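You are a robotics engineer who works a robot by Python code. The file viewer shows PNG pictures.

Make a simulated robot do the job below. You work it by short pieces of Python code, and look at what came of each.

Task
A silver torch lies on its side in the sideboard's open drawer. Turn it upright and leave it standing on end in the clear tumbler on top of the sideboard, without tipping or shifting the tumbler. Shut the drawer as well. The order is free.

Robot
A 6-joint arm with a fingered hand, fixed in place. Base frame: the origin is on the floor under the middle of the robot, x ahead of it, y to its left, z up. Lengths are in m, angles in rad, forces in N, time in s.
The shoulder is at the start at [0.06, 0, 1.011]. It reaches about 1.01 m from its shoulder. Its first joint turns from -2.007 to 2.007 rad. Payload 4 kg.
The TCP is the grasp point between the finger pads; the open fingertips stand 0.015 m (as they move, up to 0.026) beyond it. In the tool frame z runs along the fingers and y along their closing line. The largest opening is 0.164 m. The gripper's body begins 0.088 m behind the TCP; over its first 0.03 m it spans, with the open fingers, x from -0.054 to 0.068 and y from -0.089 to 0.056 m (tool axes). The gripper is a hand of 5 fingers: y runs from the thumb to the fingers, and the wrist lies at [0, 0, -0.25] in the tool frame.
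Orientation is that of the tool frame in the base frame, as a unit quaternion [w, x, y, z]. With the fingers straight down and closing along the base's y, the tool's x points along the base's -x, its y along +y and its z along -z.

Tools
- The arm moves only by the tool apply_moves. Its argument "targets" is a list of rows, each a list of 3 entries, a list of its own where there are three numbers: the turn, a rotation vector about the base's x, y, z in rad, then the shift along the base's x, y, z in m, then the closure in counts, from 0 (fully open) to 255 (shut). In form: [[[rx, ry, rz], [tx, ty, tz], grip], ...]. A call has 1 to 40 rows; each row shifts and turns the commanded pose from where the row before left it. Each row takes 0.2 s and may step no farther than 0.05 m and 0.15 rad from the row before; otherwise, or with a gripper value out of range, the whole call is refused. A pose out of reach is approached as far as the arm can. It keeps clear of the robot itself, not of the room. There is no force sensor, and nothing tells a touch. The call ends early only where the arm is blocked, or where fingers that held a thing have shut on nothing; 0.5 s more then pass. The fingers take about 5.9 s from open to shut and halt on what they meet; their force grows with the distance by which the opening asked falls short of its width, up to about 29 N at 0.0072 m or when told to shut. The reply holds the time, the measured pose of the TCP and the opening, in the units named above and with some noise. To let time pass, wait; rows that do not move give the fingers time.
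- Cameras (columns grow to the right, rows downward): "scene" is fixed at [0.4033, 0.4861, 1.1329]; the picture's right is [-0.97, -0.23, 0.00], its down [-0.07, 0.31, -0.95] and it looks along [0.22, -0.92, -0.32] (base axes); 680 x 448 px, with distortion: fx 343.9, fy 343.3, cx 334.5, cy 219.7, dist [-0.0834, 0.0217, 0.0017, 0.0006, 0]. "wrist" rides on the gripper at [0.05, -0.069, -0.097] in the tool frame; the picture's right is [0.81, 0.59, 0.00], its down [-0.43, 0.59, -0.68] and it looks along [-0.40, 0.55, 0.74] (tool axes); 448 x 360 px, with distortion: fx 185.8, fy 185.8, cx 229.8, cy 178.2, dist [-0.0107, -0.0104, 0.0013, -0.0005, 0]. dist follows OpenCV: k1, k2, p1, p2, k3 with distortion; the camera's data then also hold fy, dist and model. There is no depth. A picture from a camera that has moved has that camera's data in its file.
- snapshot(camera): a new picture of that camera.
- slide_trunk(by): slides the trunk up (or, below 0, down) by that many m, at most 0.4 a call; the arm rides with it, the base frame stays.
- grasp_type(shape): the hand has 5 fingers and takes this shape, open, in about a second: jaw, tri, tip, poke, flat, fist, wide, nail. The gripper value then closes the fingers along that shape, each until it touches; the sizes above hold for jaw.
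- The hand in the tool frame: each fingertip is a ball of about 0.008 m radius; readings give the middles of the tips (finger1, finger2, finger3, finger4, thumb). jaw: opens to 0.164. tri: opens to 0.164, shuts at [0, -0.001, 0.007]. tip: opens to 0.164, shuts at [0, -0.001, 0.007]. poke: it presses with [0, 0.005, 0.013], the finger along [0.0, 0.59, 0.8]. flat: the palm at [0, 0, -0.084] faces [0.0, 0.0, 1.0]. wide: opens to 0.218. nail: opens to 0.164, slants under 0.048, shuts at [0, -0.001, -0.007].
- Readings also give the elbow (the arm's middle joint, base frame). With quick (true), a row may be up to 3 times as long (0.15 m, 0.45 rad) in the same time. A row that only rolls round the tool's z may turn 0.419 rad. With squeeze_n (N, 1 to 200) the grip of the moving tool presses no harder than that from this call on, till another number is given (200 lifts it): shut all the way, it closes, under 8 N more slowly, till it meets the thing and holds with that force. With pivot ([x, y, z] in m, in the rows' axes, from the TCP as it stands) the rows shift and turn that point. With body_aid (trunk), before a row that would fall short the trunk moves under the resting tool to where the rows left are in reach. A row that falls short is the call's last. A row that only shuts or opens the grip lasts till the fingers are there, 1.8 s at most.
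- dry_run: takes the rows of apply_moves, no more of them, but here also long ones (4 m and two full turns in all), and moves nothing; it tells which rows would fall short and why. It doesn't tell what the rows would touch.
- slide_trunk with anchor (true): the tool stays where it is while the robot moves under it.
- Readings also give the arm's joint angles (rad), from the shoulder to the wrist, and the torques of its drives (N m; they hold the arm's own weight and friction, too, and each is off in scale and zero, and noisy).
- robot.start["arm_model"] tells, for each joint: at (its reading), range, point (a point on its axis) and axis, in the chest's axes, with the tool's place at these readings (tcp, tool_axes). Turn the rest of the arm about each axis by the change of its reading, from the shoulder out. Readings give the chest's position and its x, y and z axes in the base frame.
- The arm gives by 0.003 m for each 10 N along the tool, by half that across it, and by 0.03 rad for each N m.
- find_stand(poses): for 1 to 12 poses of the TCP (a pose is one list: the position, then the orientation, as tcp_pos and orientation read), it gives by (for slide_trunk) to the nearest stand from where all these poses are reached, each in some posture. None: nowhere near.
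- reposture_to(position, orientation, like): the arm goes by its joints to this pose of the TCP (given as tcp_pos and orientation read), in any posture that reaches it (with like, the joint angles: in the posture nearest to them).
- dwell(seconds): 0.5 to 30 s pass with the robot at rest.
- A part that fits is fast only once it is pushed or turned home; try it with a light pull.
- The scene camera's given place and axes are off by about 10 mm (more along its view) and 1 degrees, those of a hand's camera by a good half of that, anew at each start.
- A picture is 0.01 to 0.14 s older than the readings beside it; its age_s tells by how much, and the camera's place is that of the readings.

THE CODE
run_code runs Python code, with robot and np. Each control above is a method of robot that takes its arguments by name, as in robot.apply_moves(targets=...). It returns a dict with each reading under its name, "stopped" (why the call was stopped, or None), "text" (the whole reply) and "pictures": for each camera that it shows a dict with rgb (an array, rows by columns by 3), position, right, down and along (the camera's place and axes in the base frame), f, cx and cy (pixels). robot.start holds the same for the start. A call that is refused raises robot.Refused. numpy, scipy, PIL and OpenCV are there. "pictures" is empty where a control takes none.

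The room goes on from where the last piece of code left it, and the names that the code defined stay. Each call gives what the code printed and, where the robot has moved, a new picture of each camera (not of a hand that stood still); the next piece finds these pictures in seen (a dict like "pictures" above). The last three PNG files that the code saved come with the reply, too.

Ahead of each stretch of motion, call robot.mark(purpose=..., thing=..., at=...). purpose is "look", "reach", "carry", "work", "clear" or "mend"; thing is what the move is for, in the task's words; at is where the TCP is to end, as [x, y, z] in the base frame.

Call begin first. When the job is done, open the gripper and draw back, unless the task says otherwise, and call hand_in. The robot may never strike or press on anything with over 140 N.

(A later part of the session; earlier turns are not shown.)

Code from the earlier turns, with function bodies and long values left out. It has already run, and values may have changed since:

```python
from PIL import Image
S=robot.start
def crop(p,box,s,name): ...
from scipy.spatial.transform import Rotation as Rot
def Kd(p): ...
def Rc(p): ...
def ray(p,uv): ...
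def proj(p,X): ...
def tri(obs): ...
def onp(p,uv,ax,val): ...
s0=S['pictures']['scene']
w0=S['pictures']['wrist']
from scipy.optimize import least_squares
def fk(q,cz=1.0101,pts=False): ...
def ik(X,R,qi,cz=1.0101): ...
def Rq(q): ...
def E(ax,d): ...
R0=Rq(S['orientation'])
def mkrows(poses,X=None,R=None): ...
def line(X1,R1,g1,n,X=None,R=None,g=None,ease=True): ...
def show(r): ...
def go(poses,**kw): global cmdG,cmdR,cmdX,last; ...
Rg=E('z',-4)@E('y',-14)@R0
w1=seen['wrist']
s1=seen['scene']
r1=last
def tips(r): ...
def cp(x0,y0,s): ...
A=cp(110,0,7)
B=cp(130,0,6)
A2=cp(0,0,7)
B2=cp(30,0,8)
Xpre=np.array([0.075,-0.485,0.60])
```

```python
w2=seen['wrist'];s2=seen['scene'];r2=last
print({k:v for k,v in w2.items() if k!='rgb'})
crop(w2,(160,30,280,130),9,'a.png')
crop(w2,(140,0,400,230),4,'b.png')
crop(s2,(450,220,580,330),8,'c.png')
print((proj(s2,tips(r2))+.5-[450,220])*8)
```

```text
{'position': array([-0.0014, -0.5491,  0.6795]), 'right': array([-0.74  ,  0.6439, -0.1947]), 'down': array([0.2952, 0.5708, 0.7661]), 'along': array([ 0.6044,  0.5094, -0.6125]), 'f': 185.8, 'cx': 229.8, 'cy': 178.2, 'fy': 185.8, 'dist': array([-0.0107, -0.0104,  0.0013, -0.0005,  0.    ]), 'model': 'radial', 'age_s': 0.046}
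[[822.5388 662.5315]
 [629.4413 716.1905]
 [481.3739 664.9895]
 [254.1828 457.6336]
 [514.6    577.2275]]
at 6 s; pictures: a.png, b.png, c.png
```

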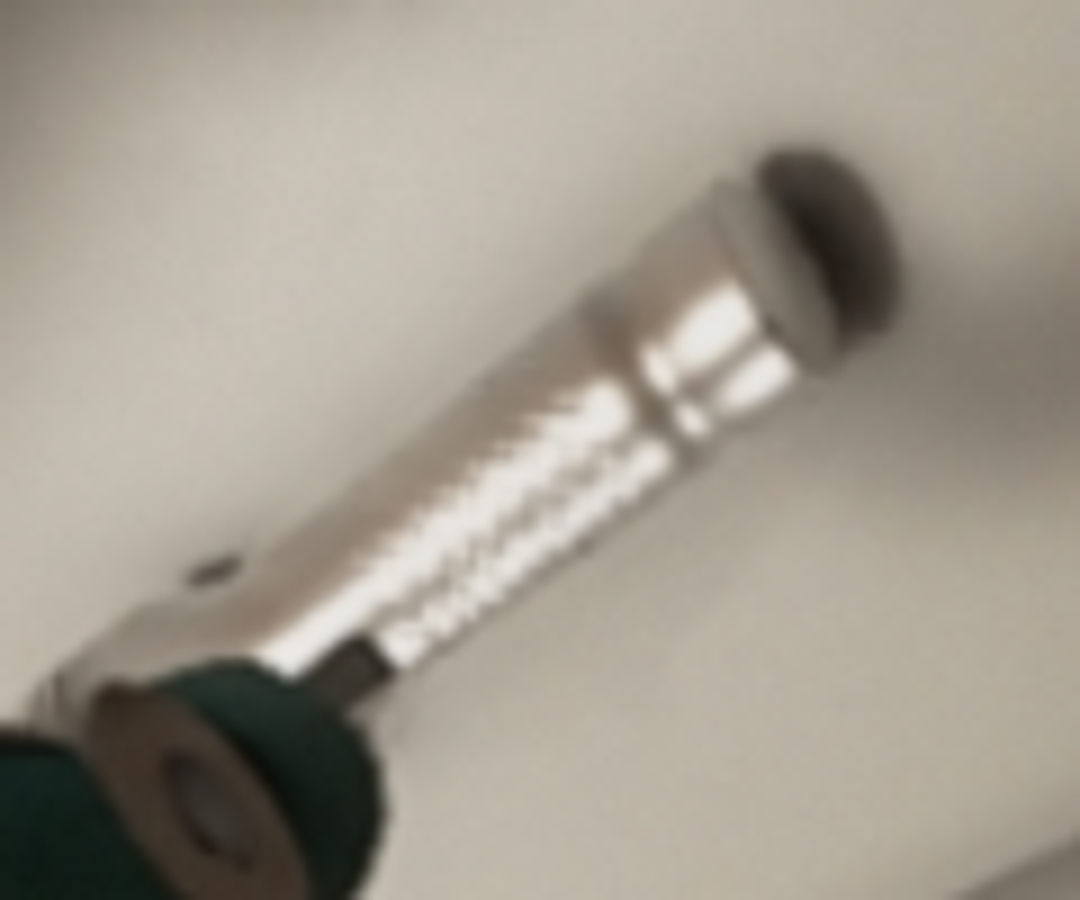

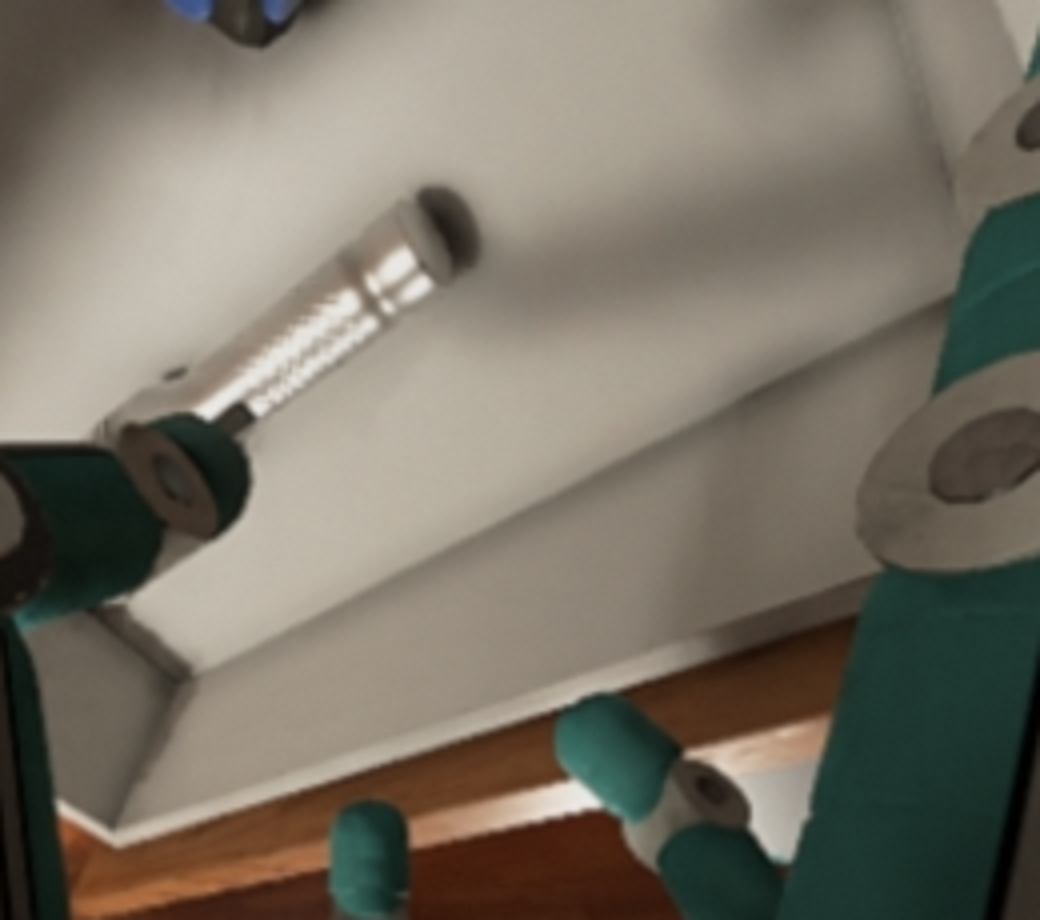

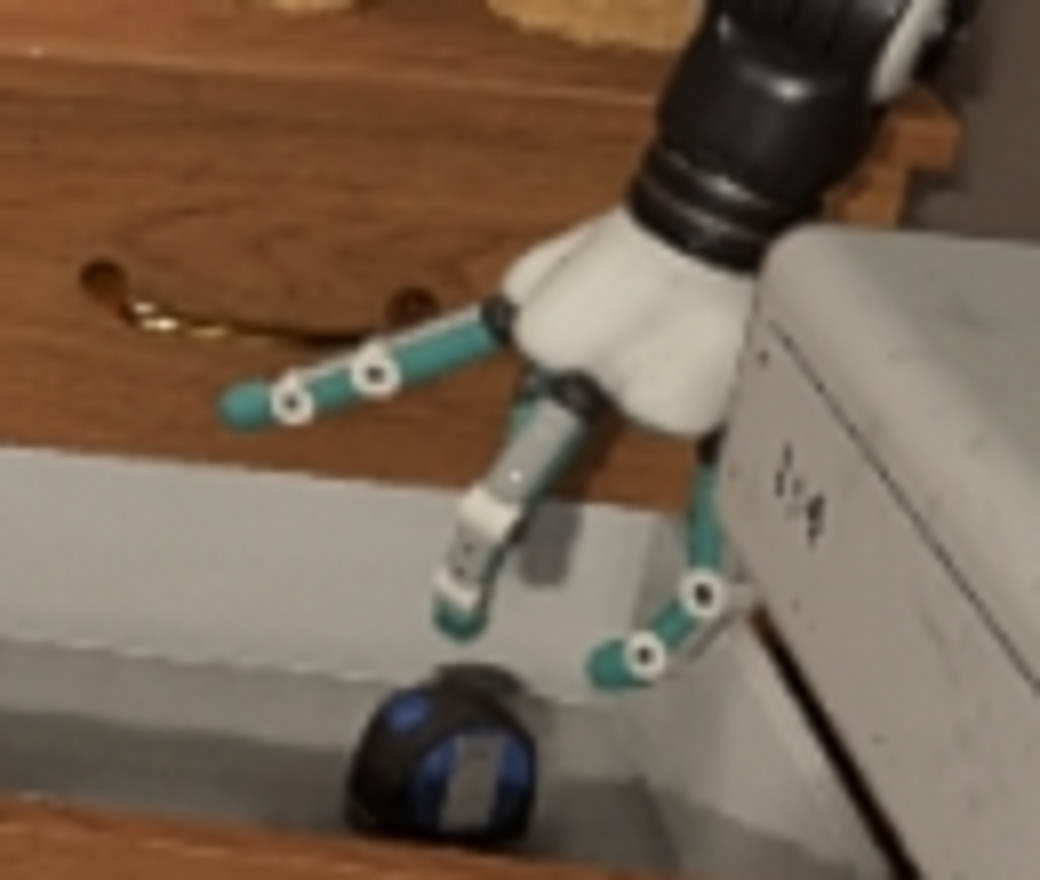

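```python
from PIL import ImageDraw
def cropim(p,box,s):
    im=Image.fromarray(np.asarray(p['rgb']).astype(np.uint8)).crop(box)
    return im.resize((im.width*s,im.height*s),Image.BICUBIC)
def ballpts(p,C,rad,n=40):
    v=C-np.array(p['position']);d=np.linalg.norm(v);v/=d
    a=np.cross(v,[0.3,0.2,1]);a/=np.linalg.norm(a);b=np.cross(v,a);t=np.linspace(0,2*np.pi,n)
    return C+rad*(np.outer(np.cos(t),a)+np.outer(np.sin(t),b))
def dots(im,uv,box,s,col='red',r=1):
    d=ImageDraw.Draw(im)
    for u,v in (np.array(uv)+.5-box[:2])*s: d.ellipse([u-r,v-r,u+r,v+r],fill=col)
W=Image.new('RGB',(1120,1120))
box=(210,165,350,245)
for i,(w,r) in enumerate([(w1,r1),(w2,r2)]):
    bx=(210,175 if i==0 else 165,350,245 if i==0 else 235)
    im=cropim(w,bx,8)
    for T in tips(r): dots(im,proj(w,ballpts(w,T,.008)),bx,8)
    W.paste(im,(0,560*i));print(proj(w,tips(r)))
W.save('a.png')
im=cropim(w2,(0,0,448,360),2)
for T in tips(r2): dots(im,proj(w2,ballpts(w2,T,.008)),(0,0),2)
im.save('b.png')
im=cropim(s0,(560,90,660,160),10);dots(im,proj(s0,tips(S)),(560,90),10,r=3);im.save('c.png')
```

```text
[[421.8959  -2.0476]
 [315.6    192.7292]
 [230.6903 226.7904]
 [ 93.313  217.4676]
 [146.066   84.9113]]
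[[420.7719  -4.6808]
 [286.9657 182.6003]
 [230.811  208.6238]
 [ 91.791  215.7717]
 [183.7662 119.884 ]]
at 6 s; pictures: a.png, b.png, c.png
```

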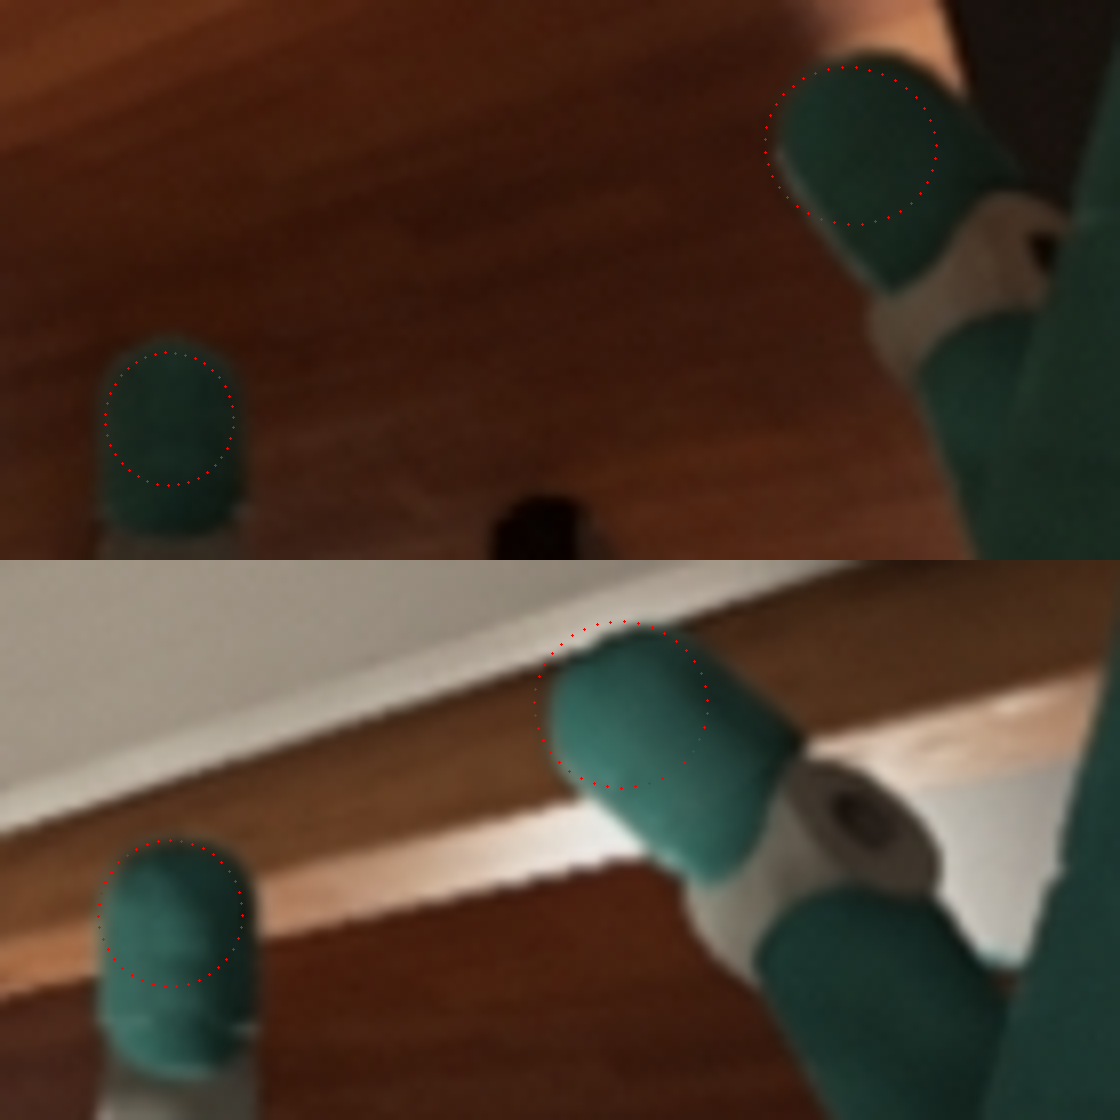

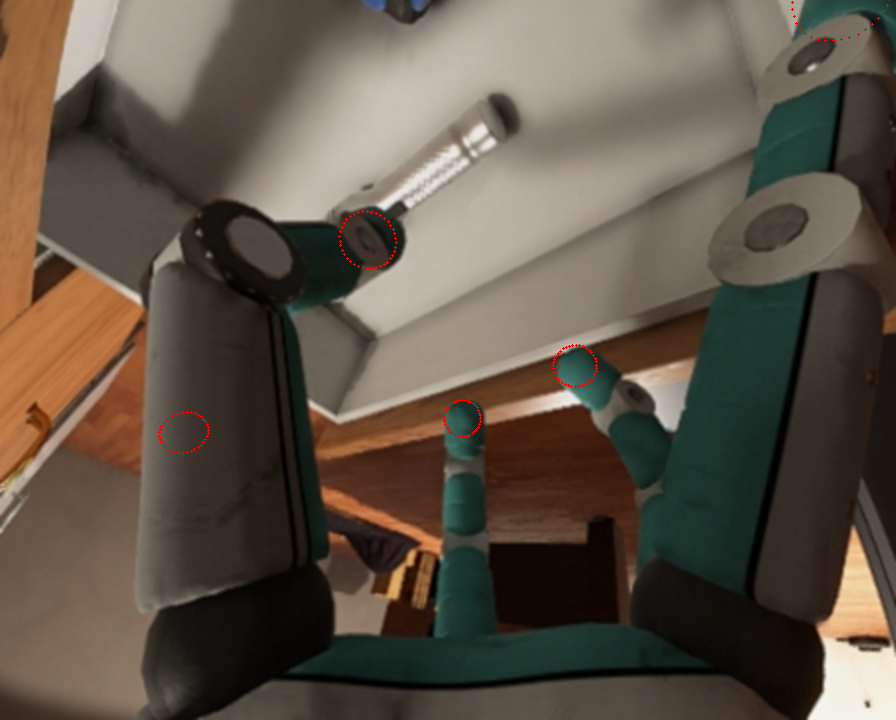

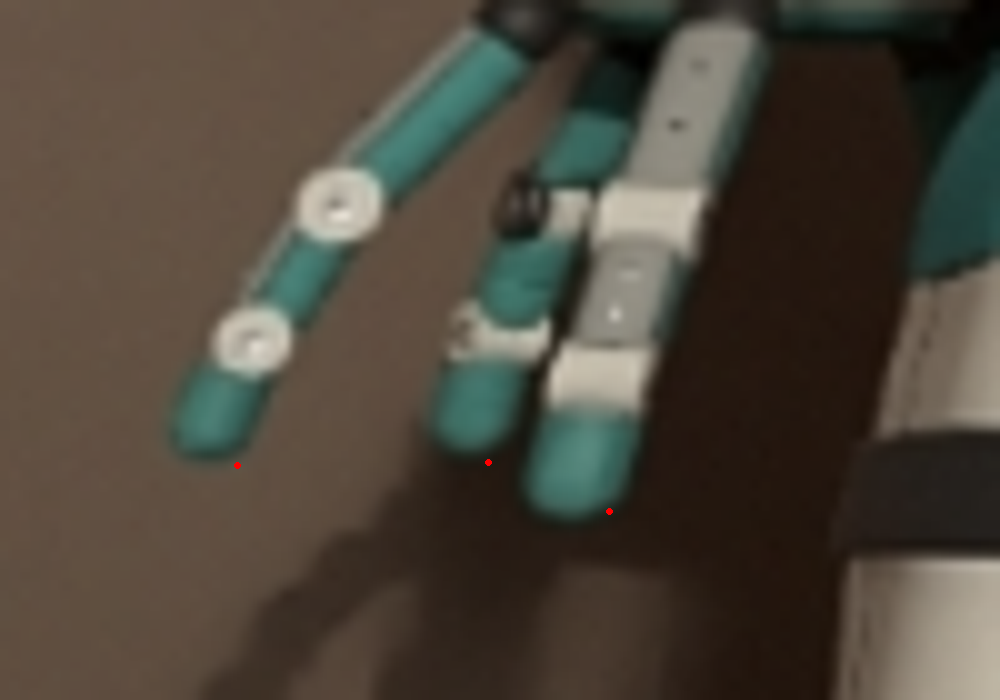

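```python
def corr(p,c):
    q=dict(p);R=Rc(p);U,_,V=np.linalg.svd(R);R=U@V
    q['position']=np.array(p['position'])+R@c[:3];R2=R@Rot.from_rotvec(c[3:]).as_matrix()
    q['right'],q['down'],q['along']=R2.T;return q
C=cp(140,0,4);C1=cp(160,30,9);SA=cp(380,250,5)
V={'w0':w0,'w1':w1,'w2':w2,'s':s0}
LM={'btn':{'w0':A(343,465),'w1':B(321,379),'w2':C1(340,680)},
'floorc':{'w0':A(312,797),'w1':B(287,702),'w2':C(192,677)},
'topc':{'w0':A(243,927),'w1':B(208,853),'w2':C(117,850)},
'topc2':{'w0':A(858,425),'w1':B(920,345)},
'frontc':{'w0':A(942,428),'w1':B(1035,365)},
'tailtop':{'w1':B(466,236),'w2':C1(768,310),'w0':A(473,340)},
'hmount':{'w0':A2(562,348),'w1':B2(384,393),'s':SA(415,27)},
'hmountR':{'w0':A2(766,68),'s':SA(608,45)},
'tape':{'w0':A(357,203),'w1':B(342,74),'w2':C(255,46)},
'backfloor':{'w2':cp(0,0,2)(103,63),'s':SA(200,232)},
}
del LM['backfloor']
t0,t1,t2=tips(S),tips(r1),tips(r2)
c0=cp(560,90,10);c1=cp(510,120,8);c2=cp(450,220,8)
KN=[('s',t0[3],c0(208,425)),('s',t0[4],c0(470,415)),('s',t0[2],c0(570,480)),
('s',t1[3],c1(188,535)),('s',t1[2],c1(473,712)),
('s',t2[3],c2(243,407)),('s',t2[2],c2(458,617)),('s',t2[1],c2(608,667)),
('w1',t1[2],cp(210,175,8)(171,412)),('w1',t1[1],cp(210,175,8)(864,137)),
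('w2',t2[2],cp(210,165,8)(177,912-560)),('w2',t2[1],cp(210,165,8)(635,712-560))]
def BA(verbose=True):
    global cw,cs,PT
    names=list(LM);X0=[tri([(V[k],uv) for k,uv in LM[n].items()])[0] for n in names]
    wk=[k for k in V if k!='s']
    def f(x):
        cw,cs=x[:6],x[6:12];dp=x[12:12+6*len(wk)].reshape(-1,6);P=x[12+6*len(wk):].reshape(-1,3)
        cam={k:corr(V[k],cw+dp[i]) for i,k in enumerate(wk)};cam['s']=corr(V['s'],cs)
        res=[cw[:3]/.004,cw[3:]/.008,cs[:3]/[.008,.008,.015],cs[3:]/.015,(dp/([.0005]*3+[.0015]*3)).ravel()]
        for n,X in zip(names,P):
            for k,uv in LM[n].items(): res.append((proj(cam[k],X)[0]-uv)/.5)
        for k,X,uv in KN: res.append((proj(cam[k],X)[0]-uv)/(.6 if k=='s' else 1.0))
        return np.concatenate(res)
    s=least_squares(f,np.r_[np.zeros(12+6*len(wk)),np.ravel(X0)],loss='soft_l1',x_scale=.01)
    cw,cs=s.x[:6],s.x[6:12];sd=np.sqrt(np.diag(np.linalg.inv(s.jac.T@s.jac)))
    PT=dict(zip(names,s.x[12+6*len(wk):].reshape(-1,3)))
    print('cost',s.cost,len(s.fun),'cw',cw,sd[:6],'\ncs',cs)
    for n,d in zip(names,sd[12+6*len(wk):].reshape(-1,3)): print(n,PT[n],d)
BA()
```

```text
cost 11.135303895189804 102 cw [-0.0007 -0.0018  0.0017 -0.0153 -0.0005 -0.0041] [0.0012 0.0012 0.0019 0.0052 0.0049 0.0051] 
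cs [ 0.0078 -0.0042 -0.0158 -0.0188 -0.0085  0.0002]
btn [ 0.1695 -0.501   0.4411] [0.0047 0.0023 0.0062]
floorc [ 0.3374 -0.3973  0.4127] [0.006  0.0035 0.005 ]
topc [ 0.3711 -0.3816  0.5147] [0.004  0.0029 0.0027]
topc2 [-0.0537 -0.3759  0.5029] [0.0026 0.0047 0.0158]
frontc [-0.0854 -0.3615  0.5477] [0.002  0.0048 0.0135]
tailtop [ 0.0831 -0.5006  0.4308] [0.0037 0.0026 0.0089]
hmount [ 0.2188 -0.6395  0.6332] [0.0019 0.0026 0.0024]
hmountR [ 0.092  -0.6382  0.6336] [0.0017 0.0027 0.0027]
tape [ 0.0787 -0.5664  0.4544] [0.0103 0.0024 0.0285]
at 6 s; pictures: none, as the robot has not moved
```

```python
W0,W1,W2,SC=corr(w0,cw),corr(w1,cw),corr(w2,cw),corr(s0,cs)
for z in (0.415,0.425):
    print('z',z)
    for n,uv in [('edgeA',C1(715,190)),('edgeA',C1(580,305)),('edgeA',C1(270,555)),('edgeB',C1(830,375)),('edgeB',C1(700,465)),('edgeB',C1(420,665)),('tailc',C1(808,262))]: print(n,onp(W2,uv,2,z))
    for n,uv in [('headA',A(205,510)),('headB',A(265,580)),('hA2',A(265,455)),('hB2',A(315,535)),('tail',A(480,335))]: print(n,onp(W0,uv,2,z+.004))
```

```text
z 0.415
edgeA [ 0.0855 -0.5138  0.415 ]
edgeA [ 0.1107 -0.5144  0.415 ]
edgeA [ 0.1808 -0.518   0.415 ]
edgeB [ 0.0868 -0.4848  0.415 ]
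edgeB [ 0.1108 -0.4861  0.415 ]
edgeB [ 0.1736 -0.4885  0.415 ]
tailc [ 0.0805 -0.4989  0.415 ]
headA [ 0.2538 -0.5325  0.419 ]
headB [ 0.2567 -0.4918  0.419 ]
hA2 [ 0.2074 -0.53    0.419 ]
hB2 [ 0.2168 -0.4903  0.419 ]
tail [ 0.0808 -0.5012  0.419 ]
z 0.425
edgeA [ 0.0822 -0.5152  0.425 ]
edgeA [ 0.1065 -0.5158  0.425 ]
edgeA [ 0.1739 -0.5192  0.425 ]
edgeB [ 0.0834 -0.4873  0.425 ]
edgeB [ 0.1065 -0.4885  0.425 ]
edgeB [ 0.1669 -0.4909  0.425 ]
tailc [ 0.0774 -0.5008  0.425 ]
headA [ 0.2488 -0.5319  0.429 ]
headB [ 0.2516 -0.4917  0.429 ]
hA2 [ 0.203  -0.5294  0.429 ]
hB2 [ 0.2123 -0.4902  0.429 ]
tail [ 0.0781 -0.501   0.429 ]
at 6 s; pictures: none, as the robot has not moved
```

```python
print('tape c',tri([(SC,c2(442,765)),(W0,A(352,100))]))
print('blue btn',tri([(SC,c2(405,712)),(W0,A(308,162)),(W1,B(288,30))]))
print('clip',tri([(SC,c2(475,780)),(W0,A(390,125))]))
for uv in [c2(345,810),c2(535,790),c2(450,682),c2(440,840)]: print(onp(SC,uv,1,-0.585))
for uv in [A(357,203),A(283,150),A(300,180),A(425,55),A(330,0),A(400,140)]: print(onp(W0,uv,2,0.45))
W=Image.new('RGB',(1200,800))
W.paste(cropim(w0,(140,0,190,40),12),(0,0));W.paste(cropim(s2,(482,295,532,335),12),(600,0));W.paste(cropim(w1,(160,0,210,25),12),(0,480));W.paste(cropim(w2,(175,0,225,25),12),(600,480));W.save('a.png')
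# finger-2 joints in the tool frame (its plane is known)
R2=Rq(r2['orientation']);X2=np.array(r2['tcp_pos']);n=R2@np.array([0.809,-0.588,0])
for uv in [c2(608,667),c2(645,655),c2(703,594),c2(715,445)]:
    o,v=ray(SC,uv);Pp=o+v*((X2-o)@n)/(v@n);t=R2.T@(Pp-X2);print('f2',t,np.hypot(*t[:2]))
n=R2@np.array([0.309,-0.951,0])
for uv in [c2(243,407),c2(292,400),c2(375,373),c2(503,317)]:
    o,v=ray(SC,uv);Pp=o+v*((X2-o)@n)/(v@n);t=R2.T@(Pp-X2);print('f4',t,np.hypot(*t[:2]))
```

```text
tape c (array([ 0.0569, -0.594 ,  0.4411]), [0.0005, 0.0005])
blue btn (array([ 0.0793, -0.5858,  0.4709]), [0.0003, 0.001, 0.0008])
clip (array([ 0.0483, -0.5775,  0.4466]), [0.0002, 0.0002])
[ 0.0955 -0.585   0.4189]
[ 0.0209 -0.585   0.44  ]
[ 0.0638 -0.585   0.4883]
[ 0.0545 -0.585   0.4093]
[ 0.08   -0.5674  0.45  ]
[ 0.0913 -0.599   0.45  ]
[ 0.0937 -0.5878  0.45  ]
[ 0.0185 -0.5842  0.45  ]
[ 0.0366 -0.6197  0.45  ]
[ 0.0481 -0.5711  0.45  ]
f2 [0.0273 0.0375 0.0064] 0.04637148110789821
f2 [ 0.0331  0.0455 -0.007 ] 0.0562679901006685
f2 [ 0.0374  0.0515 -0.0398] 0.06366335705805151
f2 [ 0.0239  0.0329 -0.0873] 0.04061034933298706
f4 [-0.1103 -0.0358 -0.0103] 0.11593966553055476
f4 [-0.096  -0.0312 -0.022 ] 0.10092626309372417
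f4 [-0.0746 -0.0243 -0.047 ] 0.0784876382478773
f4 [-0.0451 -0.0147 -0.089 ] 0.04746802000945022
at 6 s; pictures: a.png
```

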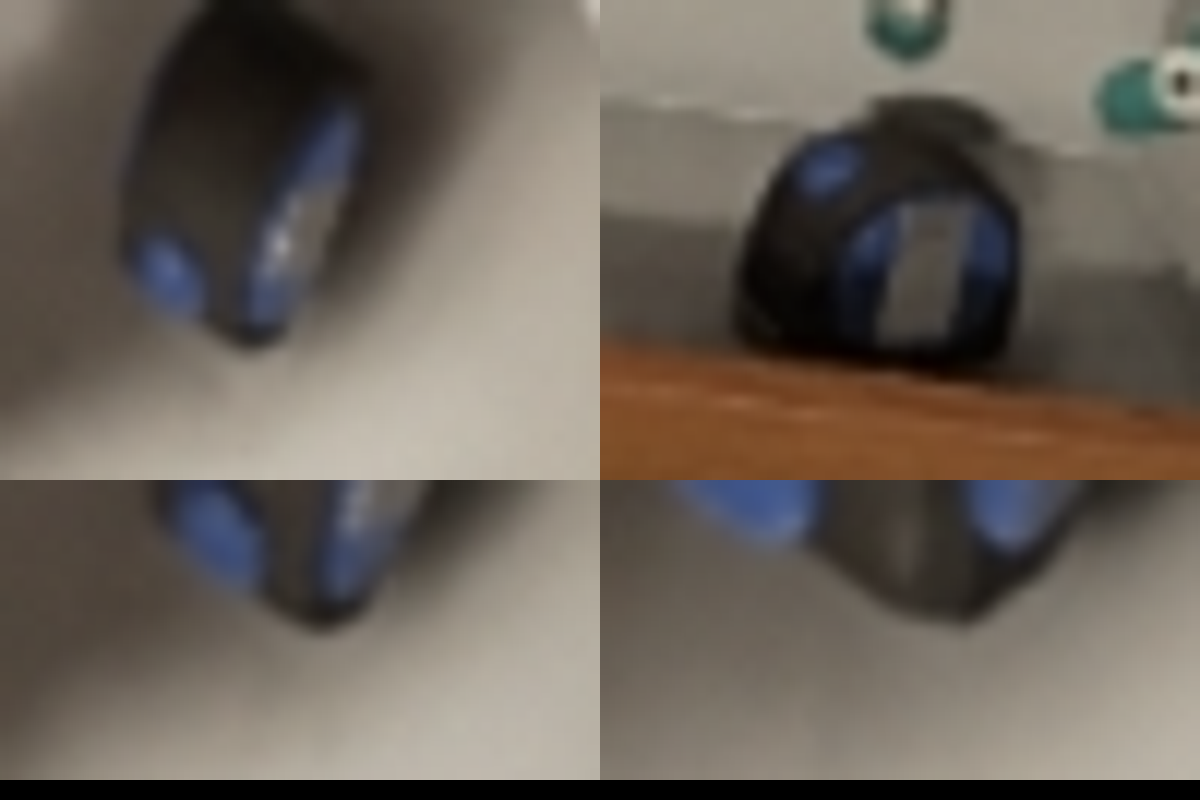

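```python
Rg=E('z',-3.3)@E('x',-6)@E('y',-12.5)@R0
P=line([0.112,-0.499,0.475],Rg,166,7)
print(robot.dry_run(targets=mkrows(P))['text'])
r=go(P)
```

```text
every row is in reach
fingertips at the last pose, as now bent (base frame): [[0.002, -0.529, 0.463], [0.091, -0.461, 0.46], [0.144, -0.462, 0.47], [0.217, -0.537, 0.511], [0.112, -0.545, 0.473]]
stopped None
t 8.3
tcp_pos [0.1143, -0.498, 0.4755]
orientation [0.108, 0.024, 0.992, -0.055]
opening 0.0556
fingertips [[0.1128, -0.0372, -0.0111], [0.0206, 0.0289, 0.0067], [-0.0206, 0.0294, 0.0074], [-0.1085, -0.0358, -0.0075], [-0.0001, -0.0357, 0.006]]
joint angles [1.567, 1.192, 0.0, 1.73, 1.127, 0.236, 2.087]
joint torques [-0.12, -16.96, -0.8, -6.32, 0.07, 0.21, -0.17]
chest position [0.001, -0.0016, 1.0102]
err [0.0023 0.001  0.0005] [ 0.0239 -0.1068 -0.1208]
at 8 s; pictures: scene, wrist
```

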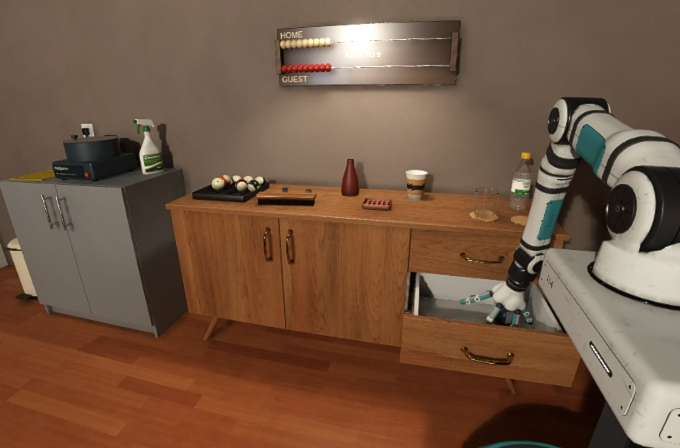

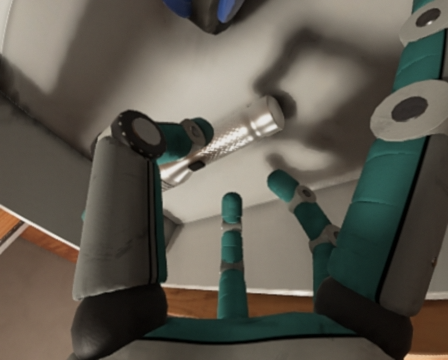

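```python
w3=seen['wrist'];s3=seen['scene'];r3=last
crop(w3,(150,80,310,210),7,'a.png')
crop(w3,(140,0,280,260),4,'b.png')
```

```text
at 8 s; pictures: a.png, b.png
```

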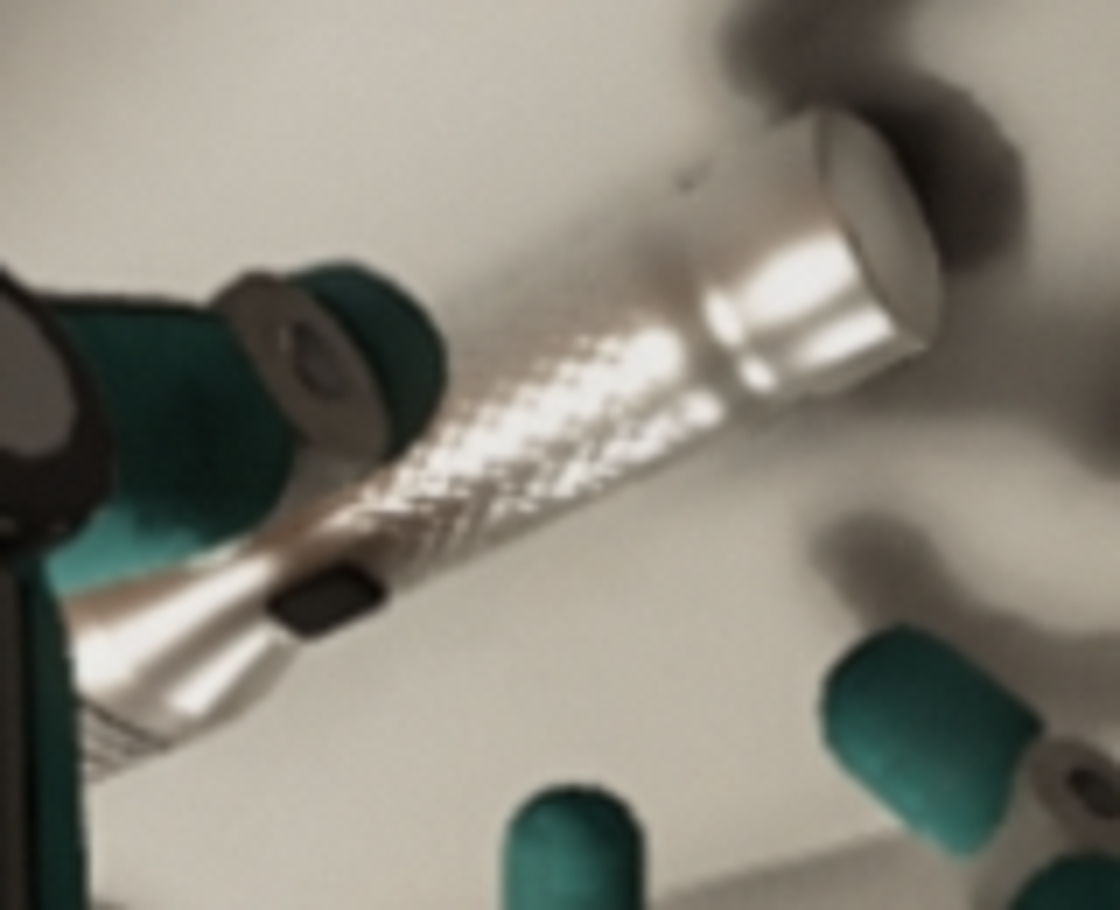

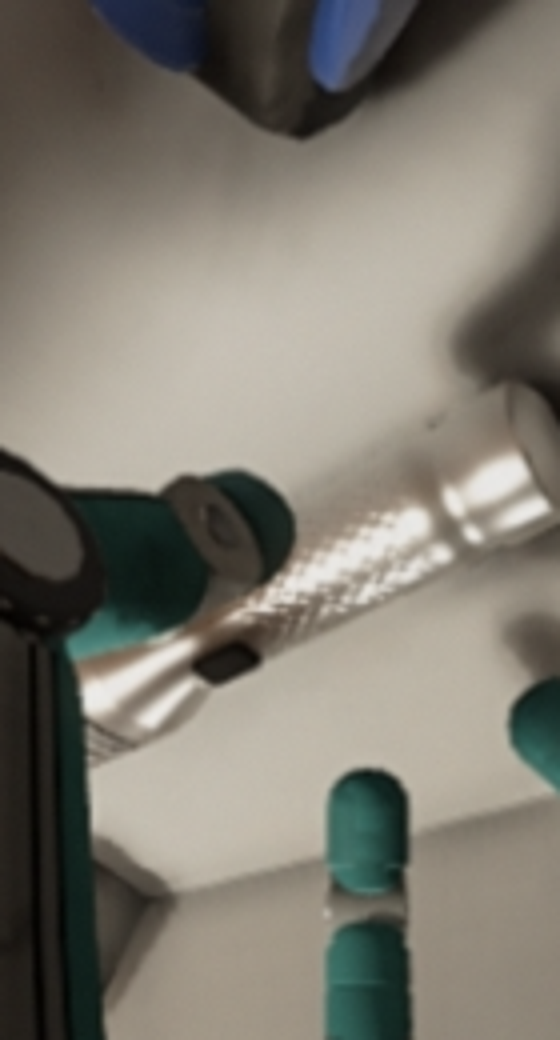

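```python
D=cp(150,80,7);D2=cp(140,0,4)
V['w3']=w3
LM['btn']['w3']=D(325,603)
LM['floorc']['w3']=D2(170,897)
LM['tape']['w3']=D2(300,138)
del LM['tailtop']
LM['tailc']={'w2':C1(777,274),'w3':D(877,228),'w1':B(467,228)}
LM['btn2']={'w2':C1(378,654),'w3':D(369,578)}
t3=tips(r3)
KN+=[('w3',t3[2],D(574,852)),('w3',t3[1],D(899,704))]
BA()
W0,W1,W2,W3,SC=corr(w0,cw),corr(w1,cw),corr(w2,cw),corr(w3,cw),corr(s0,cs)
# cylinder fit to outline
obs=[(W3,D(815,108),'c'),(W3,D(740,142),'c'),(W3,D(925,352),'c'),(W3,D(830,397),'c'),(W3,D(700,450),'b'),(W3,D(560,518),'b'),(W3,D(410,592),'b'),(W3,D(500,283),'b'),
(W2,C1(715,190),'c'),(W2,C1(560,322),'b'),(W2,C1(300,530),'b'),(W2,C1(830,372),'c'),(W2,C1(670,485),'b'),(W2,C1(430,660),'b'),
(W3,D(215,728),'h'),(W3,D(105,775),'h'),(W2,C1(140,610),'h'),(W2,C1(50,678),'h'),(W0,A(207,508),'h'),(W0,A(267,578),'h'),(W1,B(240,363),'h'),(W1,B(240,495),'h')]
def f(x):
    p=np.array([0.08,x[0],x[1]]);a=np.array([1,x[2],x[3]]);a/=np.linalg.norm(a);rad=dict(c=x[4],b=x[5],h=x[6]);res=[]
    for cam,uv,k in obs:
        o,v=ray(cam,uv);n=np.cross(a,v);n/=np.linalg.norm(n);res.append((abs((o-p)@n)-rad[k])/np.linalg.norm(o-[.15,-.5,.42])*186/.6)
    t=PT['tailc'];res+=[(x[0]-t[1])/.0007,(x[1]-t[2])/.001,(x[3]-(x[6]-x[4])/.135)/.005]
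    return res
s=least_squares(f,[-.5,.425,-.05,.04,.014,.014,.02]);print(s.x,s.fun);TQ=s.x
```

```text
cost 14.118044852946662 122 cw [-0.0008 -0.0023  0.0024 -0.0175  0.     -0.0037] [0.001  0.0008 0.0017 0.0029 0.0046 0.0049] 
cs [ 0.0073 -0.005  -0.0153 -0.0195 -0.0078  0.0006]
btn [ 0.1721 -0.4996  0.4372] [0.0022 0.0015 0.0025]
floorc [ 0.3408 -0.3946  0.4088] [0.0034 0.0025 0.0026]
topc [ 0.372  -0.3804  0.5143] [0.0034 0.0025 0.0025]
topc2 [-0.0532 -0.3745  0.502 ] [0.002  0.0042 0.0157]
frontc [-0.0849 -0.3603  0.5469] [0.0015 0.0044 0.0133]
hmount [ 0.2186 -0.6381  0.6334] [0.0018 0.0022 0.0023]
hmountR [ 0.092  -0.6367  0.634 ] [0.0017 0.0021 0.0026]
tape [ 0.0818 -0.566   0.4456] [0.0066 0.002  0.0187]
tailc [ 0.0851 -0.5002  0.4169] [0.0016 0.0017 0.0038]
btn2 [ 0.1663 -0.4979  0.4329] [0.0031 0.0018 0.0037]
[-0.5     0.4172 -0.0457  0.0485  0.015   0.0147  0.0213] [-0.4422  1.2724  0.4433  0.5383 -0.4959 -0.1331  0.5466  2.5194 -1.8213 -1.9699 -1.0612 -0.543  -0.5085 -0.37    0.6796  0.1404 -1.1006  0.2099  0.4864
 -1.3691 -0.0562 -1.2333  0.2037  0.3224  0.3768]
at 8 s; pictures: none, as the robot has not moved
```

```python
robot.mark(purpose='reach',thing='silver torch',at=[0.123,-0.5,0.428])
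r=go(line([0.1215,-0.500,0.435],Rg,166,5))
```

```text
stopped None
t 9.7
tcp_pos [0.1236, -0.5004, 0.4345]
orientation [0.108, 0.024, 0.992, -0.055]
opening 0.056
fingertips [[0.1128, -0.0372, -0.0111], [0.0218, 0.0301, 0.0074], [-0.0223, 0.0301, 0.0065], [-0.1093, -0.0368, -0.0086], [0.0002, -0.0367, 0.0078]]
joint angles [1.548, 1.3, 0.0, 1.635, 1.204, 0.225, 2.028]
joint torques [-0.43, -17.15, -0.87, -5.79, -0.06, 0.42, -0.1]
chest position [0.0011, -0.0017, 1.0102]
err [ 0.0021 -0.0004 -0.0005] [ 0.0239 -0.1068 -0.1208]
at 10 s; pictures: scene, wrist
```

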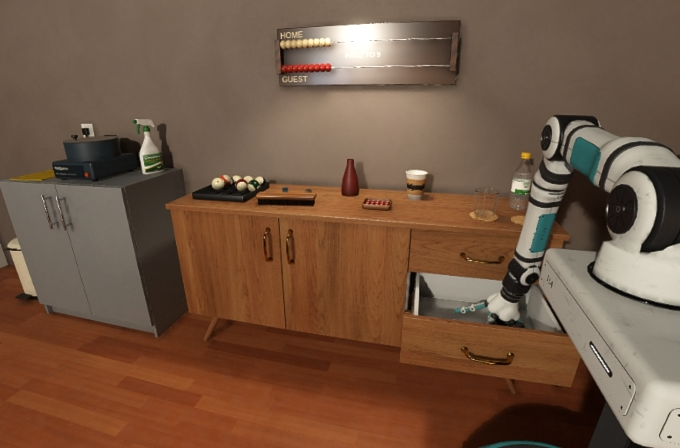

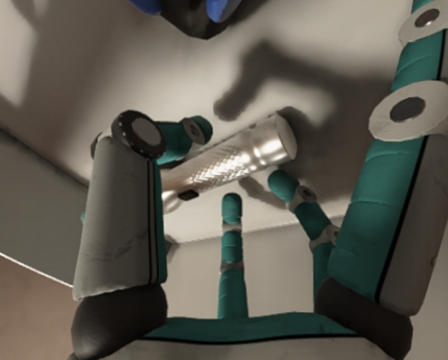

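```python
w4=seen['wrist'];s4=seen['scene'];r4=last
crop(w4,(150,80,310,210),7,'a.png')
crop(w4,(140,0,448,260),4,'b.png')
print(tips(r4))
```

```text
[[ 0.009  -0.532   0.4247]
 [ 0.1057 -0.4706  0.4195]
 [ 0.1485 -0.4721  0.4299]
 [ 0.2262 -0.5399  0.4704]
 [ 0.1229 -0.5377  0.4307]]
at 10 s; pictures: a.png, b.png
```

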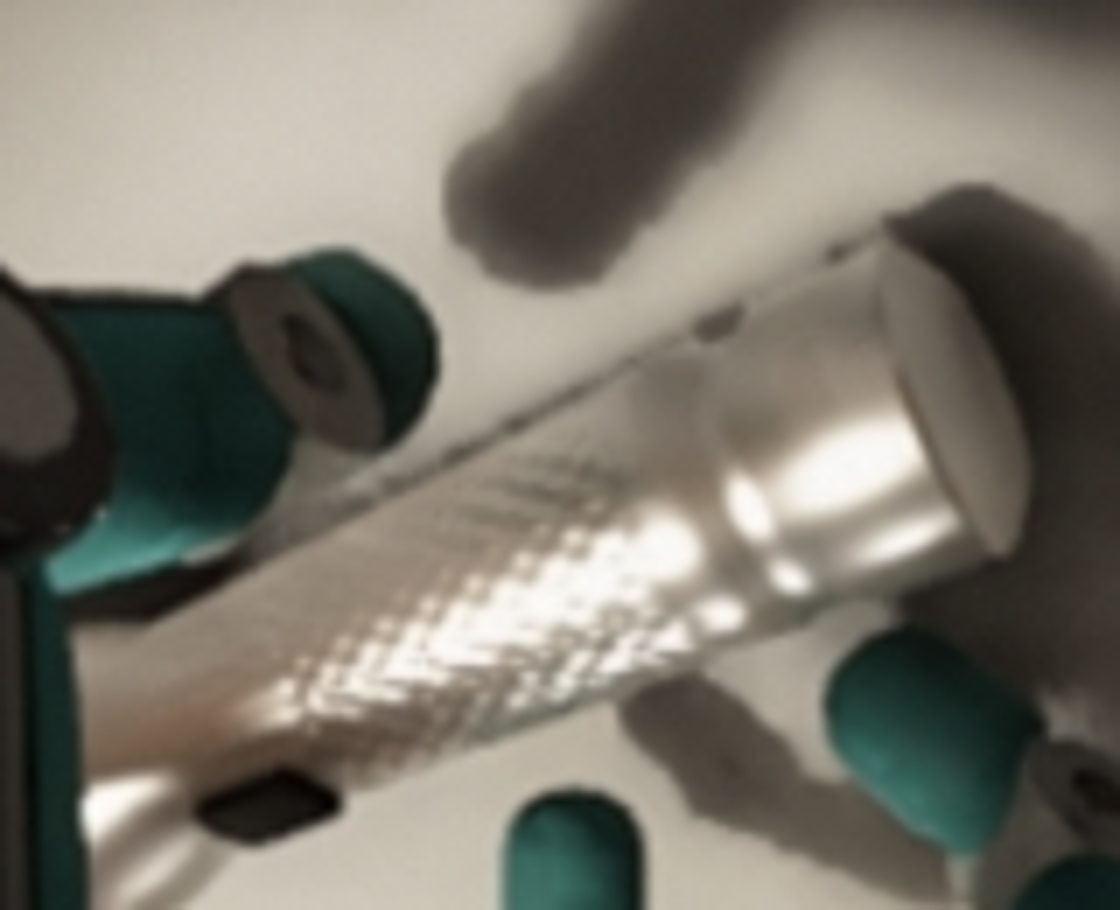

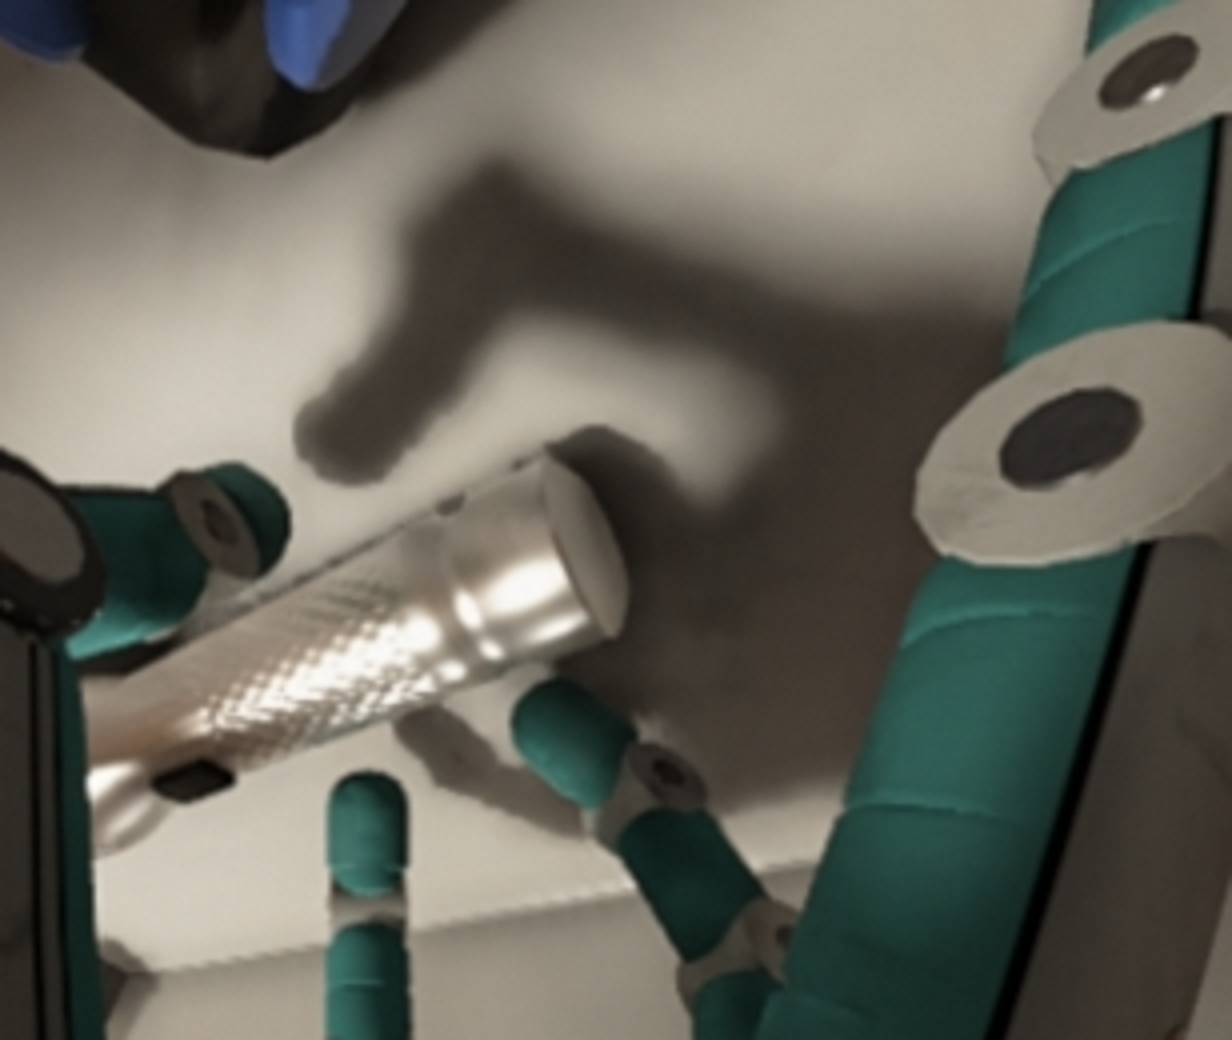

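```python
V['w4']=w4
LM['btn']['w4']=D(264,812);LM['btn2']['w4']=D(314,786)
LM['tailc']['w4']=D(955,395);LM['tape']['w4']=D2(270,158)
LM['floorc']['w4']=D2(155,972)
BA()
W0,W1,W2,W3,W4,SC=[corr(w,cw) for w in (w0,w1,w2,w3,w4)]+[corr(s0,cs)]
t4=tips(r4)
sh=[(W4,t4[4],D(508,208)),(W4,t4[2],D(676,720)),(W3,t3[2],D(865,555)),(W3,t3[4],D(770,42))]
def f(x):
    res=[]
    for cam,T,uv in sh:
        h=T[2]-x[2];res+=list(proj(cam,T+np.array([x[0],x[1],-1])*h)[0]-uv)
    return res
s=least_squares(f,[-.6,0,.405]);print(s.x,s.fun)
print('floor edge',[[onp(c,uv,2,z)[:2] for c,uv in [(W4,D2(560,908)),(W3,D2(500,807)),(W2,C(520,505)),(W1,B(560,485))]] for z in (.403,.408)])
```

```text
cost 20.02260406285932 138 cw [-0.0012 -0.0023  0.0021 -0.0175  0.0013 -0.004 ] [0.001  0.0007 0.0017 0.0027 0.0046 0.0049] 
cs [ 0.0075 -0.0048 -0.0155 -0.0194 -0.008   0.0005]
btn [ 0.1716 -0.4999  0.4379] [0.0018 0.0014 0.0018]
floorc [ 0.3426 -0.3928  0.4063] [0.003  0.0024 0.0023]
topc [ 0.3726 -0.3798  0.5137] [0.0033 0.0025 0.0025]
topc2 [-0.0532 -0.3741  0.5006] [0.002  0.0042 0.0158]
frontc [-0.0851 -0.36    0.5461] [0.0014 0.0043 0.0129]
hmount [ 0.2187 -0.6379  0.6336] [0.0018 0.0022 0.0023]
hmountR [ 0.0922 -0.6365  0.6342] [0.0016 0.0021 0.0026]
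tape [ 0.0886 -0.5677  0.4253] [0.0043 0.0015 0.0117]
tailc [ 0.0847 -0.5002  0.4167] [0.0013 0.0016 0.0026]
btn2 [ 0.1641 -0.4991  0.4358] [0.0021 0.0015 0.0022]
[-0.4074  0.1999  0.4083] [ 0.4698  2.0377  0.3423  1.2556 -1.2188 -4.0442  0.7986  1.191 ]
floor edge [[array([ 0.1495, -0.3873]), array([ 0.1633, -0.39  ]), array([ 0.1176, -0.3919]), array([ 0.1247, -0.3933])], [array([ 0.1454, -0.3944]), array([ 0.1596, -0.3951]), array([ 0.1154, -0.3948]), array([ 0.1229, -0.3943])]]
at 10 s; pictures: none, as the robot has not moved
```

```python
Xg=np.array([0.1225,-0.4995,0.428])
P=line(Xg,Rg,190,3)+[(Xg,Rg,255)]*2
r=go(P,squeeze_n=25)
print(tips(r))
```

```text
stopped None
t 12.0
tcp_pos [0.1252, -0.4988, 0.4281]
orientation [0.105, 0.023, 0.993, -0.056]
opening 0.0377
fingertips [[0.102, -0.0337, -0.002], [0.012, 0.0183, 0.0045], [-0.0125, 0.0186, 0.0038], [-0.0943, -0.0307, 0.0035], [-0.0003, -0.0209, 0.0045]]
joint angles [1.541, 1.318, 0.0, 1.625, 1.234, 0.213, 2.005]
joint torques [-0.38, -16.33, -0.74, -4.94, 0.06, 0.91, -0.16]
chest position [0.001, -0.0015, 1.0102]
err [0.0027 0.0007 0.0001] [-0.0879  0.2556 -0.0356]
[[ 0.0232 -0.5286  0.4121]
 [ 0.1155 -0.4807  0.4193]
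 [ 0.1393 -0.4812  0.4251]
 [ 0.2163 -0.5329  0.4479]
 [ 0.1252 -0.5201  0.426 ]]
at 12 s; pictures: scene, wrist
```

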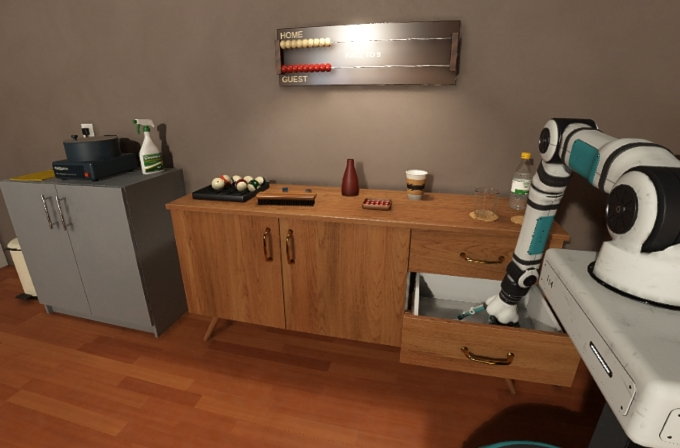

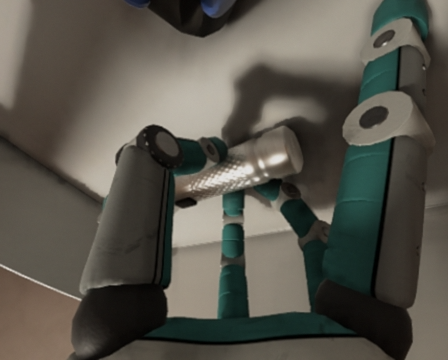

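```python
w5=seen['wrist'];r5=last
W5=corr(w5,cw)
def circ(C,a,rad,n=36):
    a=np.array(a,float);a/=np.linalg.norm(a);u=np.cross(a,[0.13,0.9,0.31]);u/=np.linalg.norm(u);v=np.cross(a,u);t=np.linspace(0,2*np.pi,n,endpoint=False)
    return np.array(C)+rad*(np.outer(np.cos(t),u)+np.outer(np.sin(t),v))
a=np.array([1,-.0457,.0485]);tc=np.array([0.0845,-0.5002,0.4182])
for nm,w,Wc in (('a.png',w4,W4),('b.png',w5,W5)):
    bx=(150,90,330,220);im=cropim(w,bx,6)
    for d in (0,.02,.05,.08): dots(im,proj(Wc,circ(tc+a*d,a,.0142)),bx,6)
    im.save(nm)
q=robot.snapshot(camera='wrist');print(q['text'])
```

```text
taken
at 12 s; pictures: a.png, b.png
```

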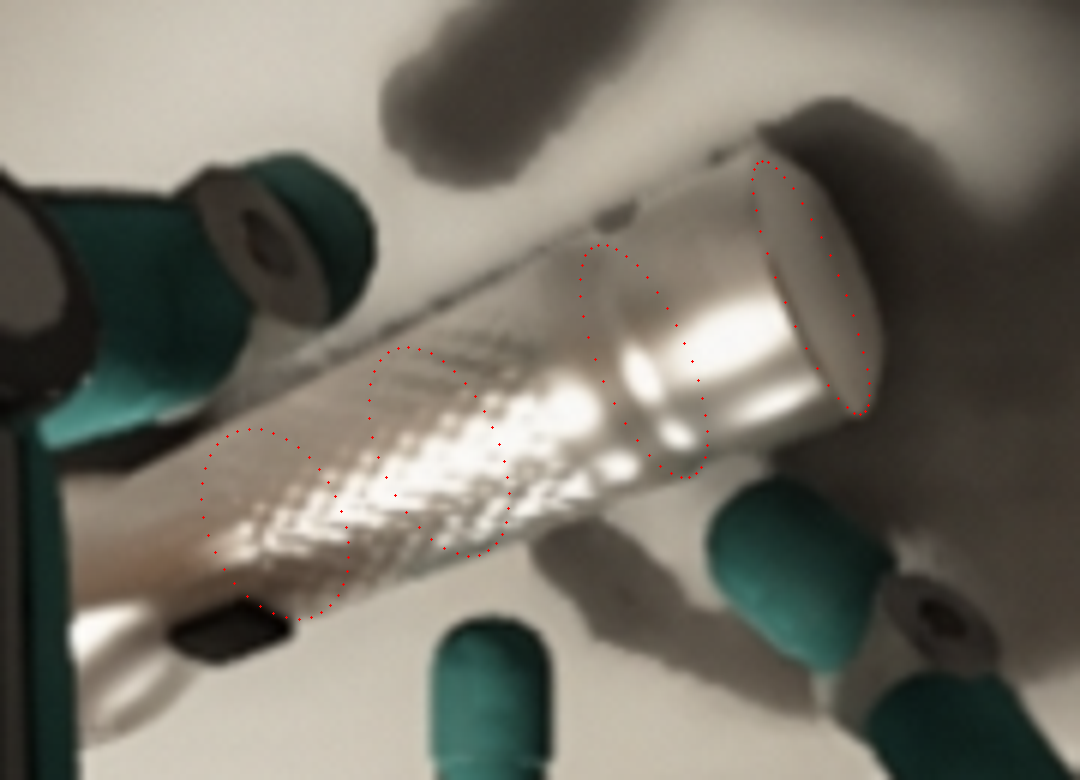

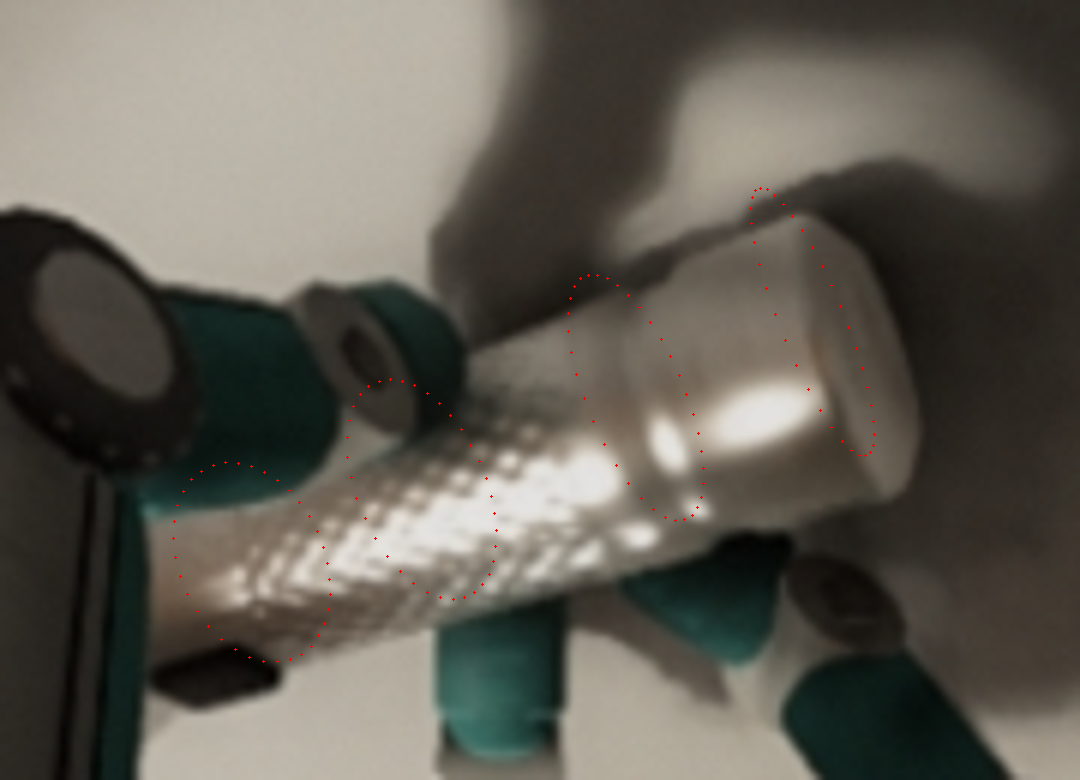

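```python
robot.mark(purpose='carry',thing='silver torch',at=[0.15,-0.72,0.895])
r=go(line([0.1225,-0.495,0.485],Rg,255,6))
print(tips(r))
```

```text
stopped None
t 13.5
tcp_pos [0.1256, -0.4935, 0.4852]
orientation [0.106, 0.024, 0.993, -0.057]
opening 0.0363
fingertips [[0.0949, -0.0308, 0.003], [0.0124, 0.0173, 0.0039], [-0.0098, 0.0174, 0.0042], [-0.0891, -0.0294, 0.0052], [-0.0003, -0.0209, 0.0045]]
joint angles [1.543, 1.162, 0.0, 1.761, 1.148, 0.227, 2.091]
joint torques [-0.33, -17.14, -0.81, -6.55, 0.01, 0.59, -0.1]
chest position [0.001, -0.0016, 1.0102]
err [0.0031 0.0015 0.0002] [-0.1919  0.1382 -0.1552]
[[ 0.0317 -0.521   0.4654]
 [ 0.1153 -0.4764  0.4769]
 [ 0.1371 -0.4771  0.4813]
 [ 0.2119 -0.5265  0.5023]
 [ 0.1256 -0.5148  0.4832]]
at 14 s; pictures: scene, wrist
```

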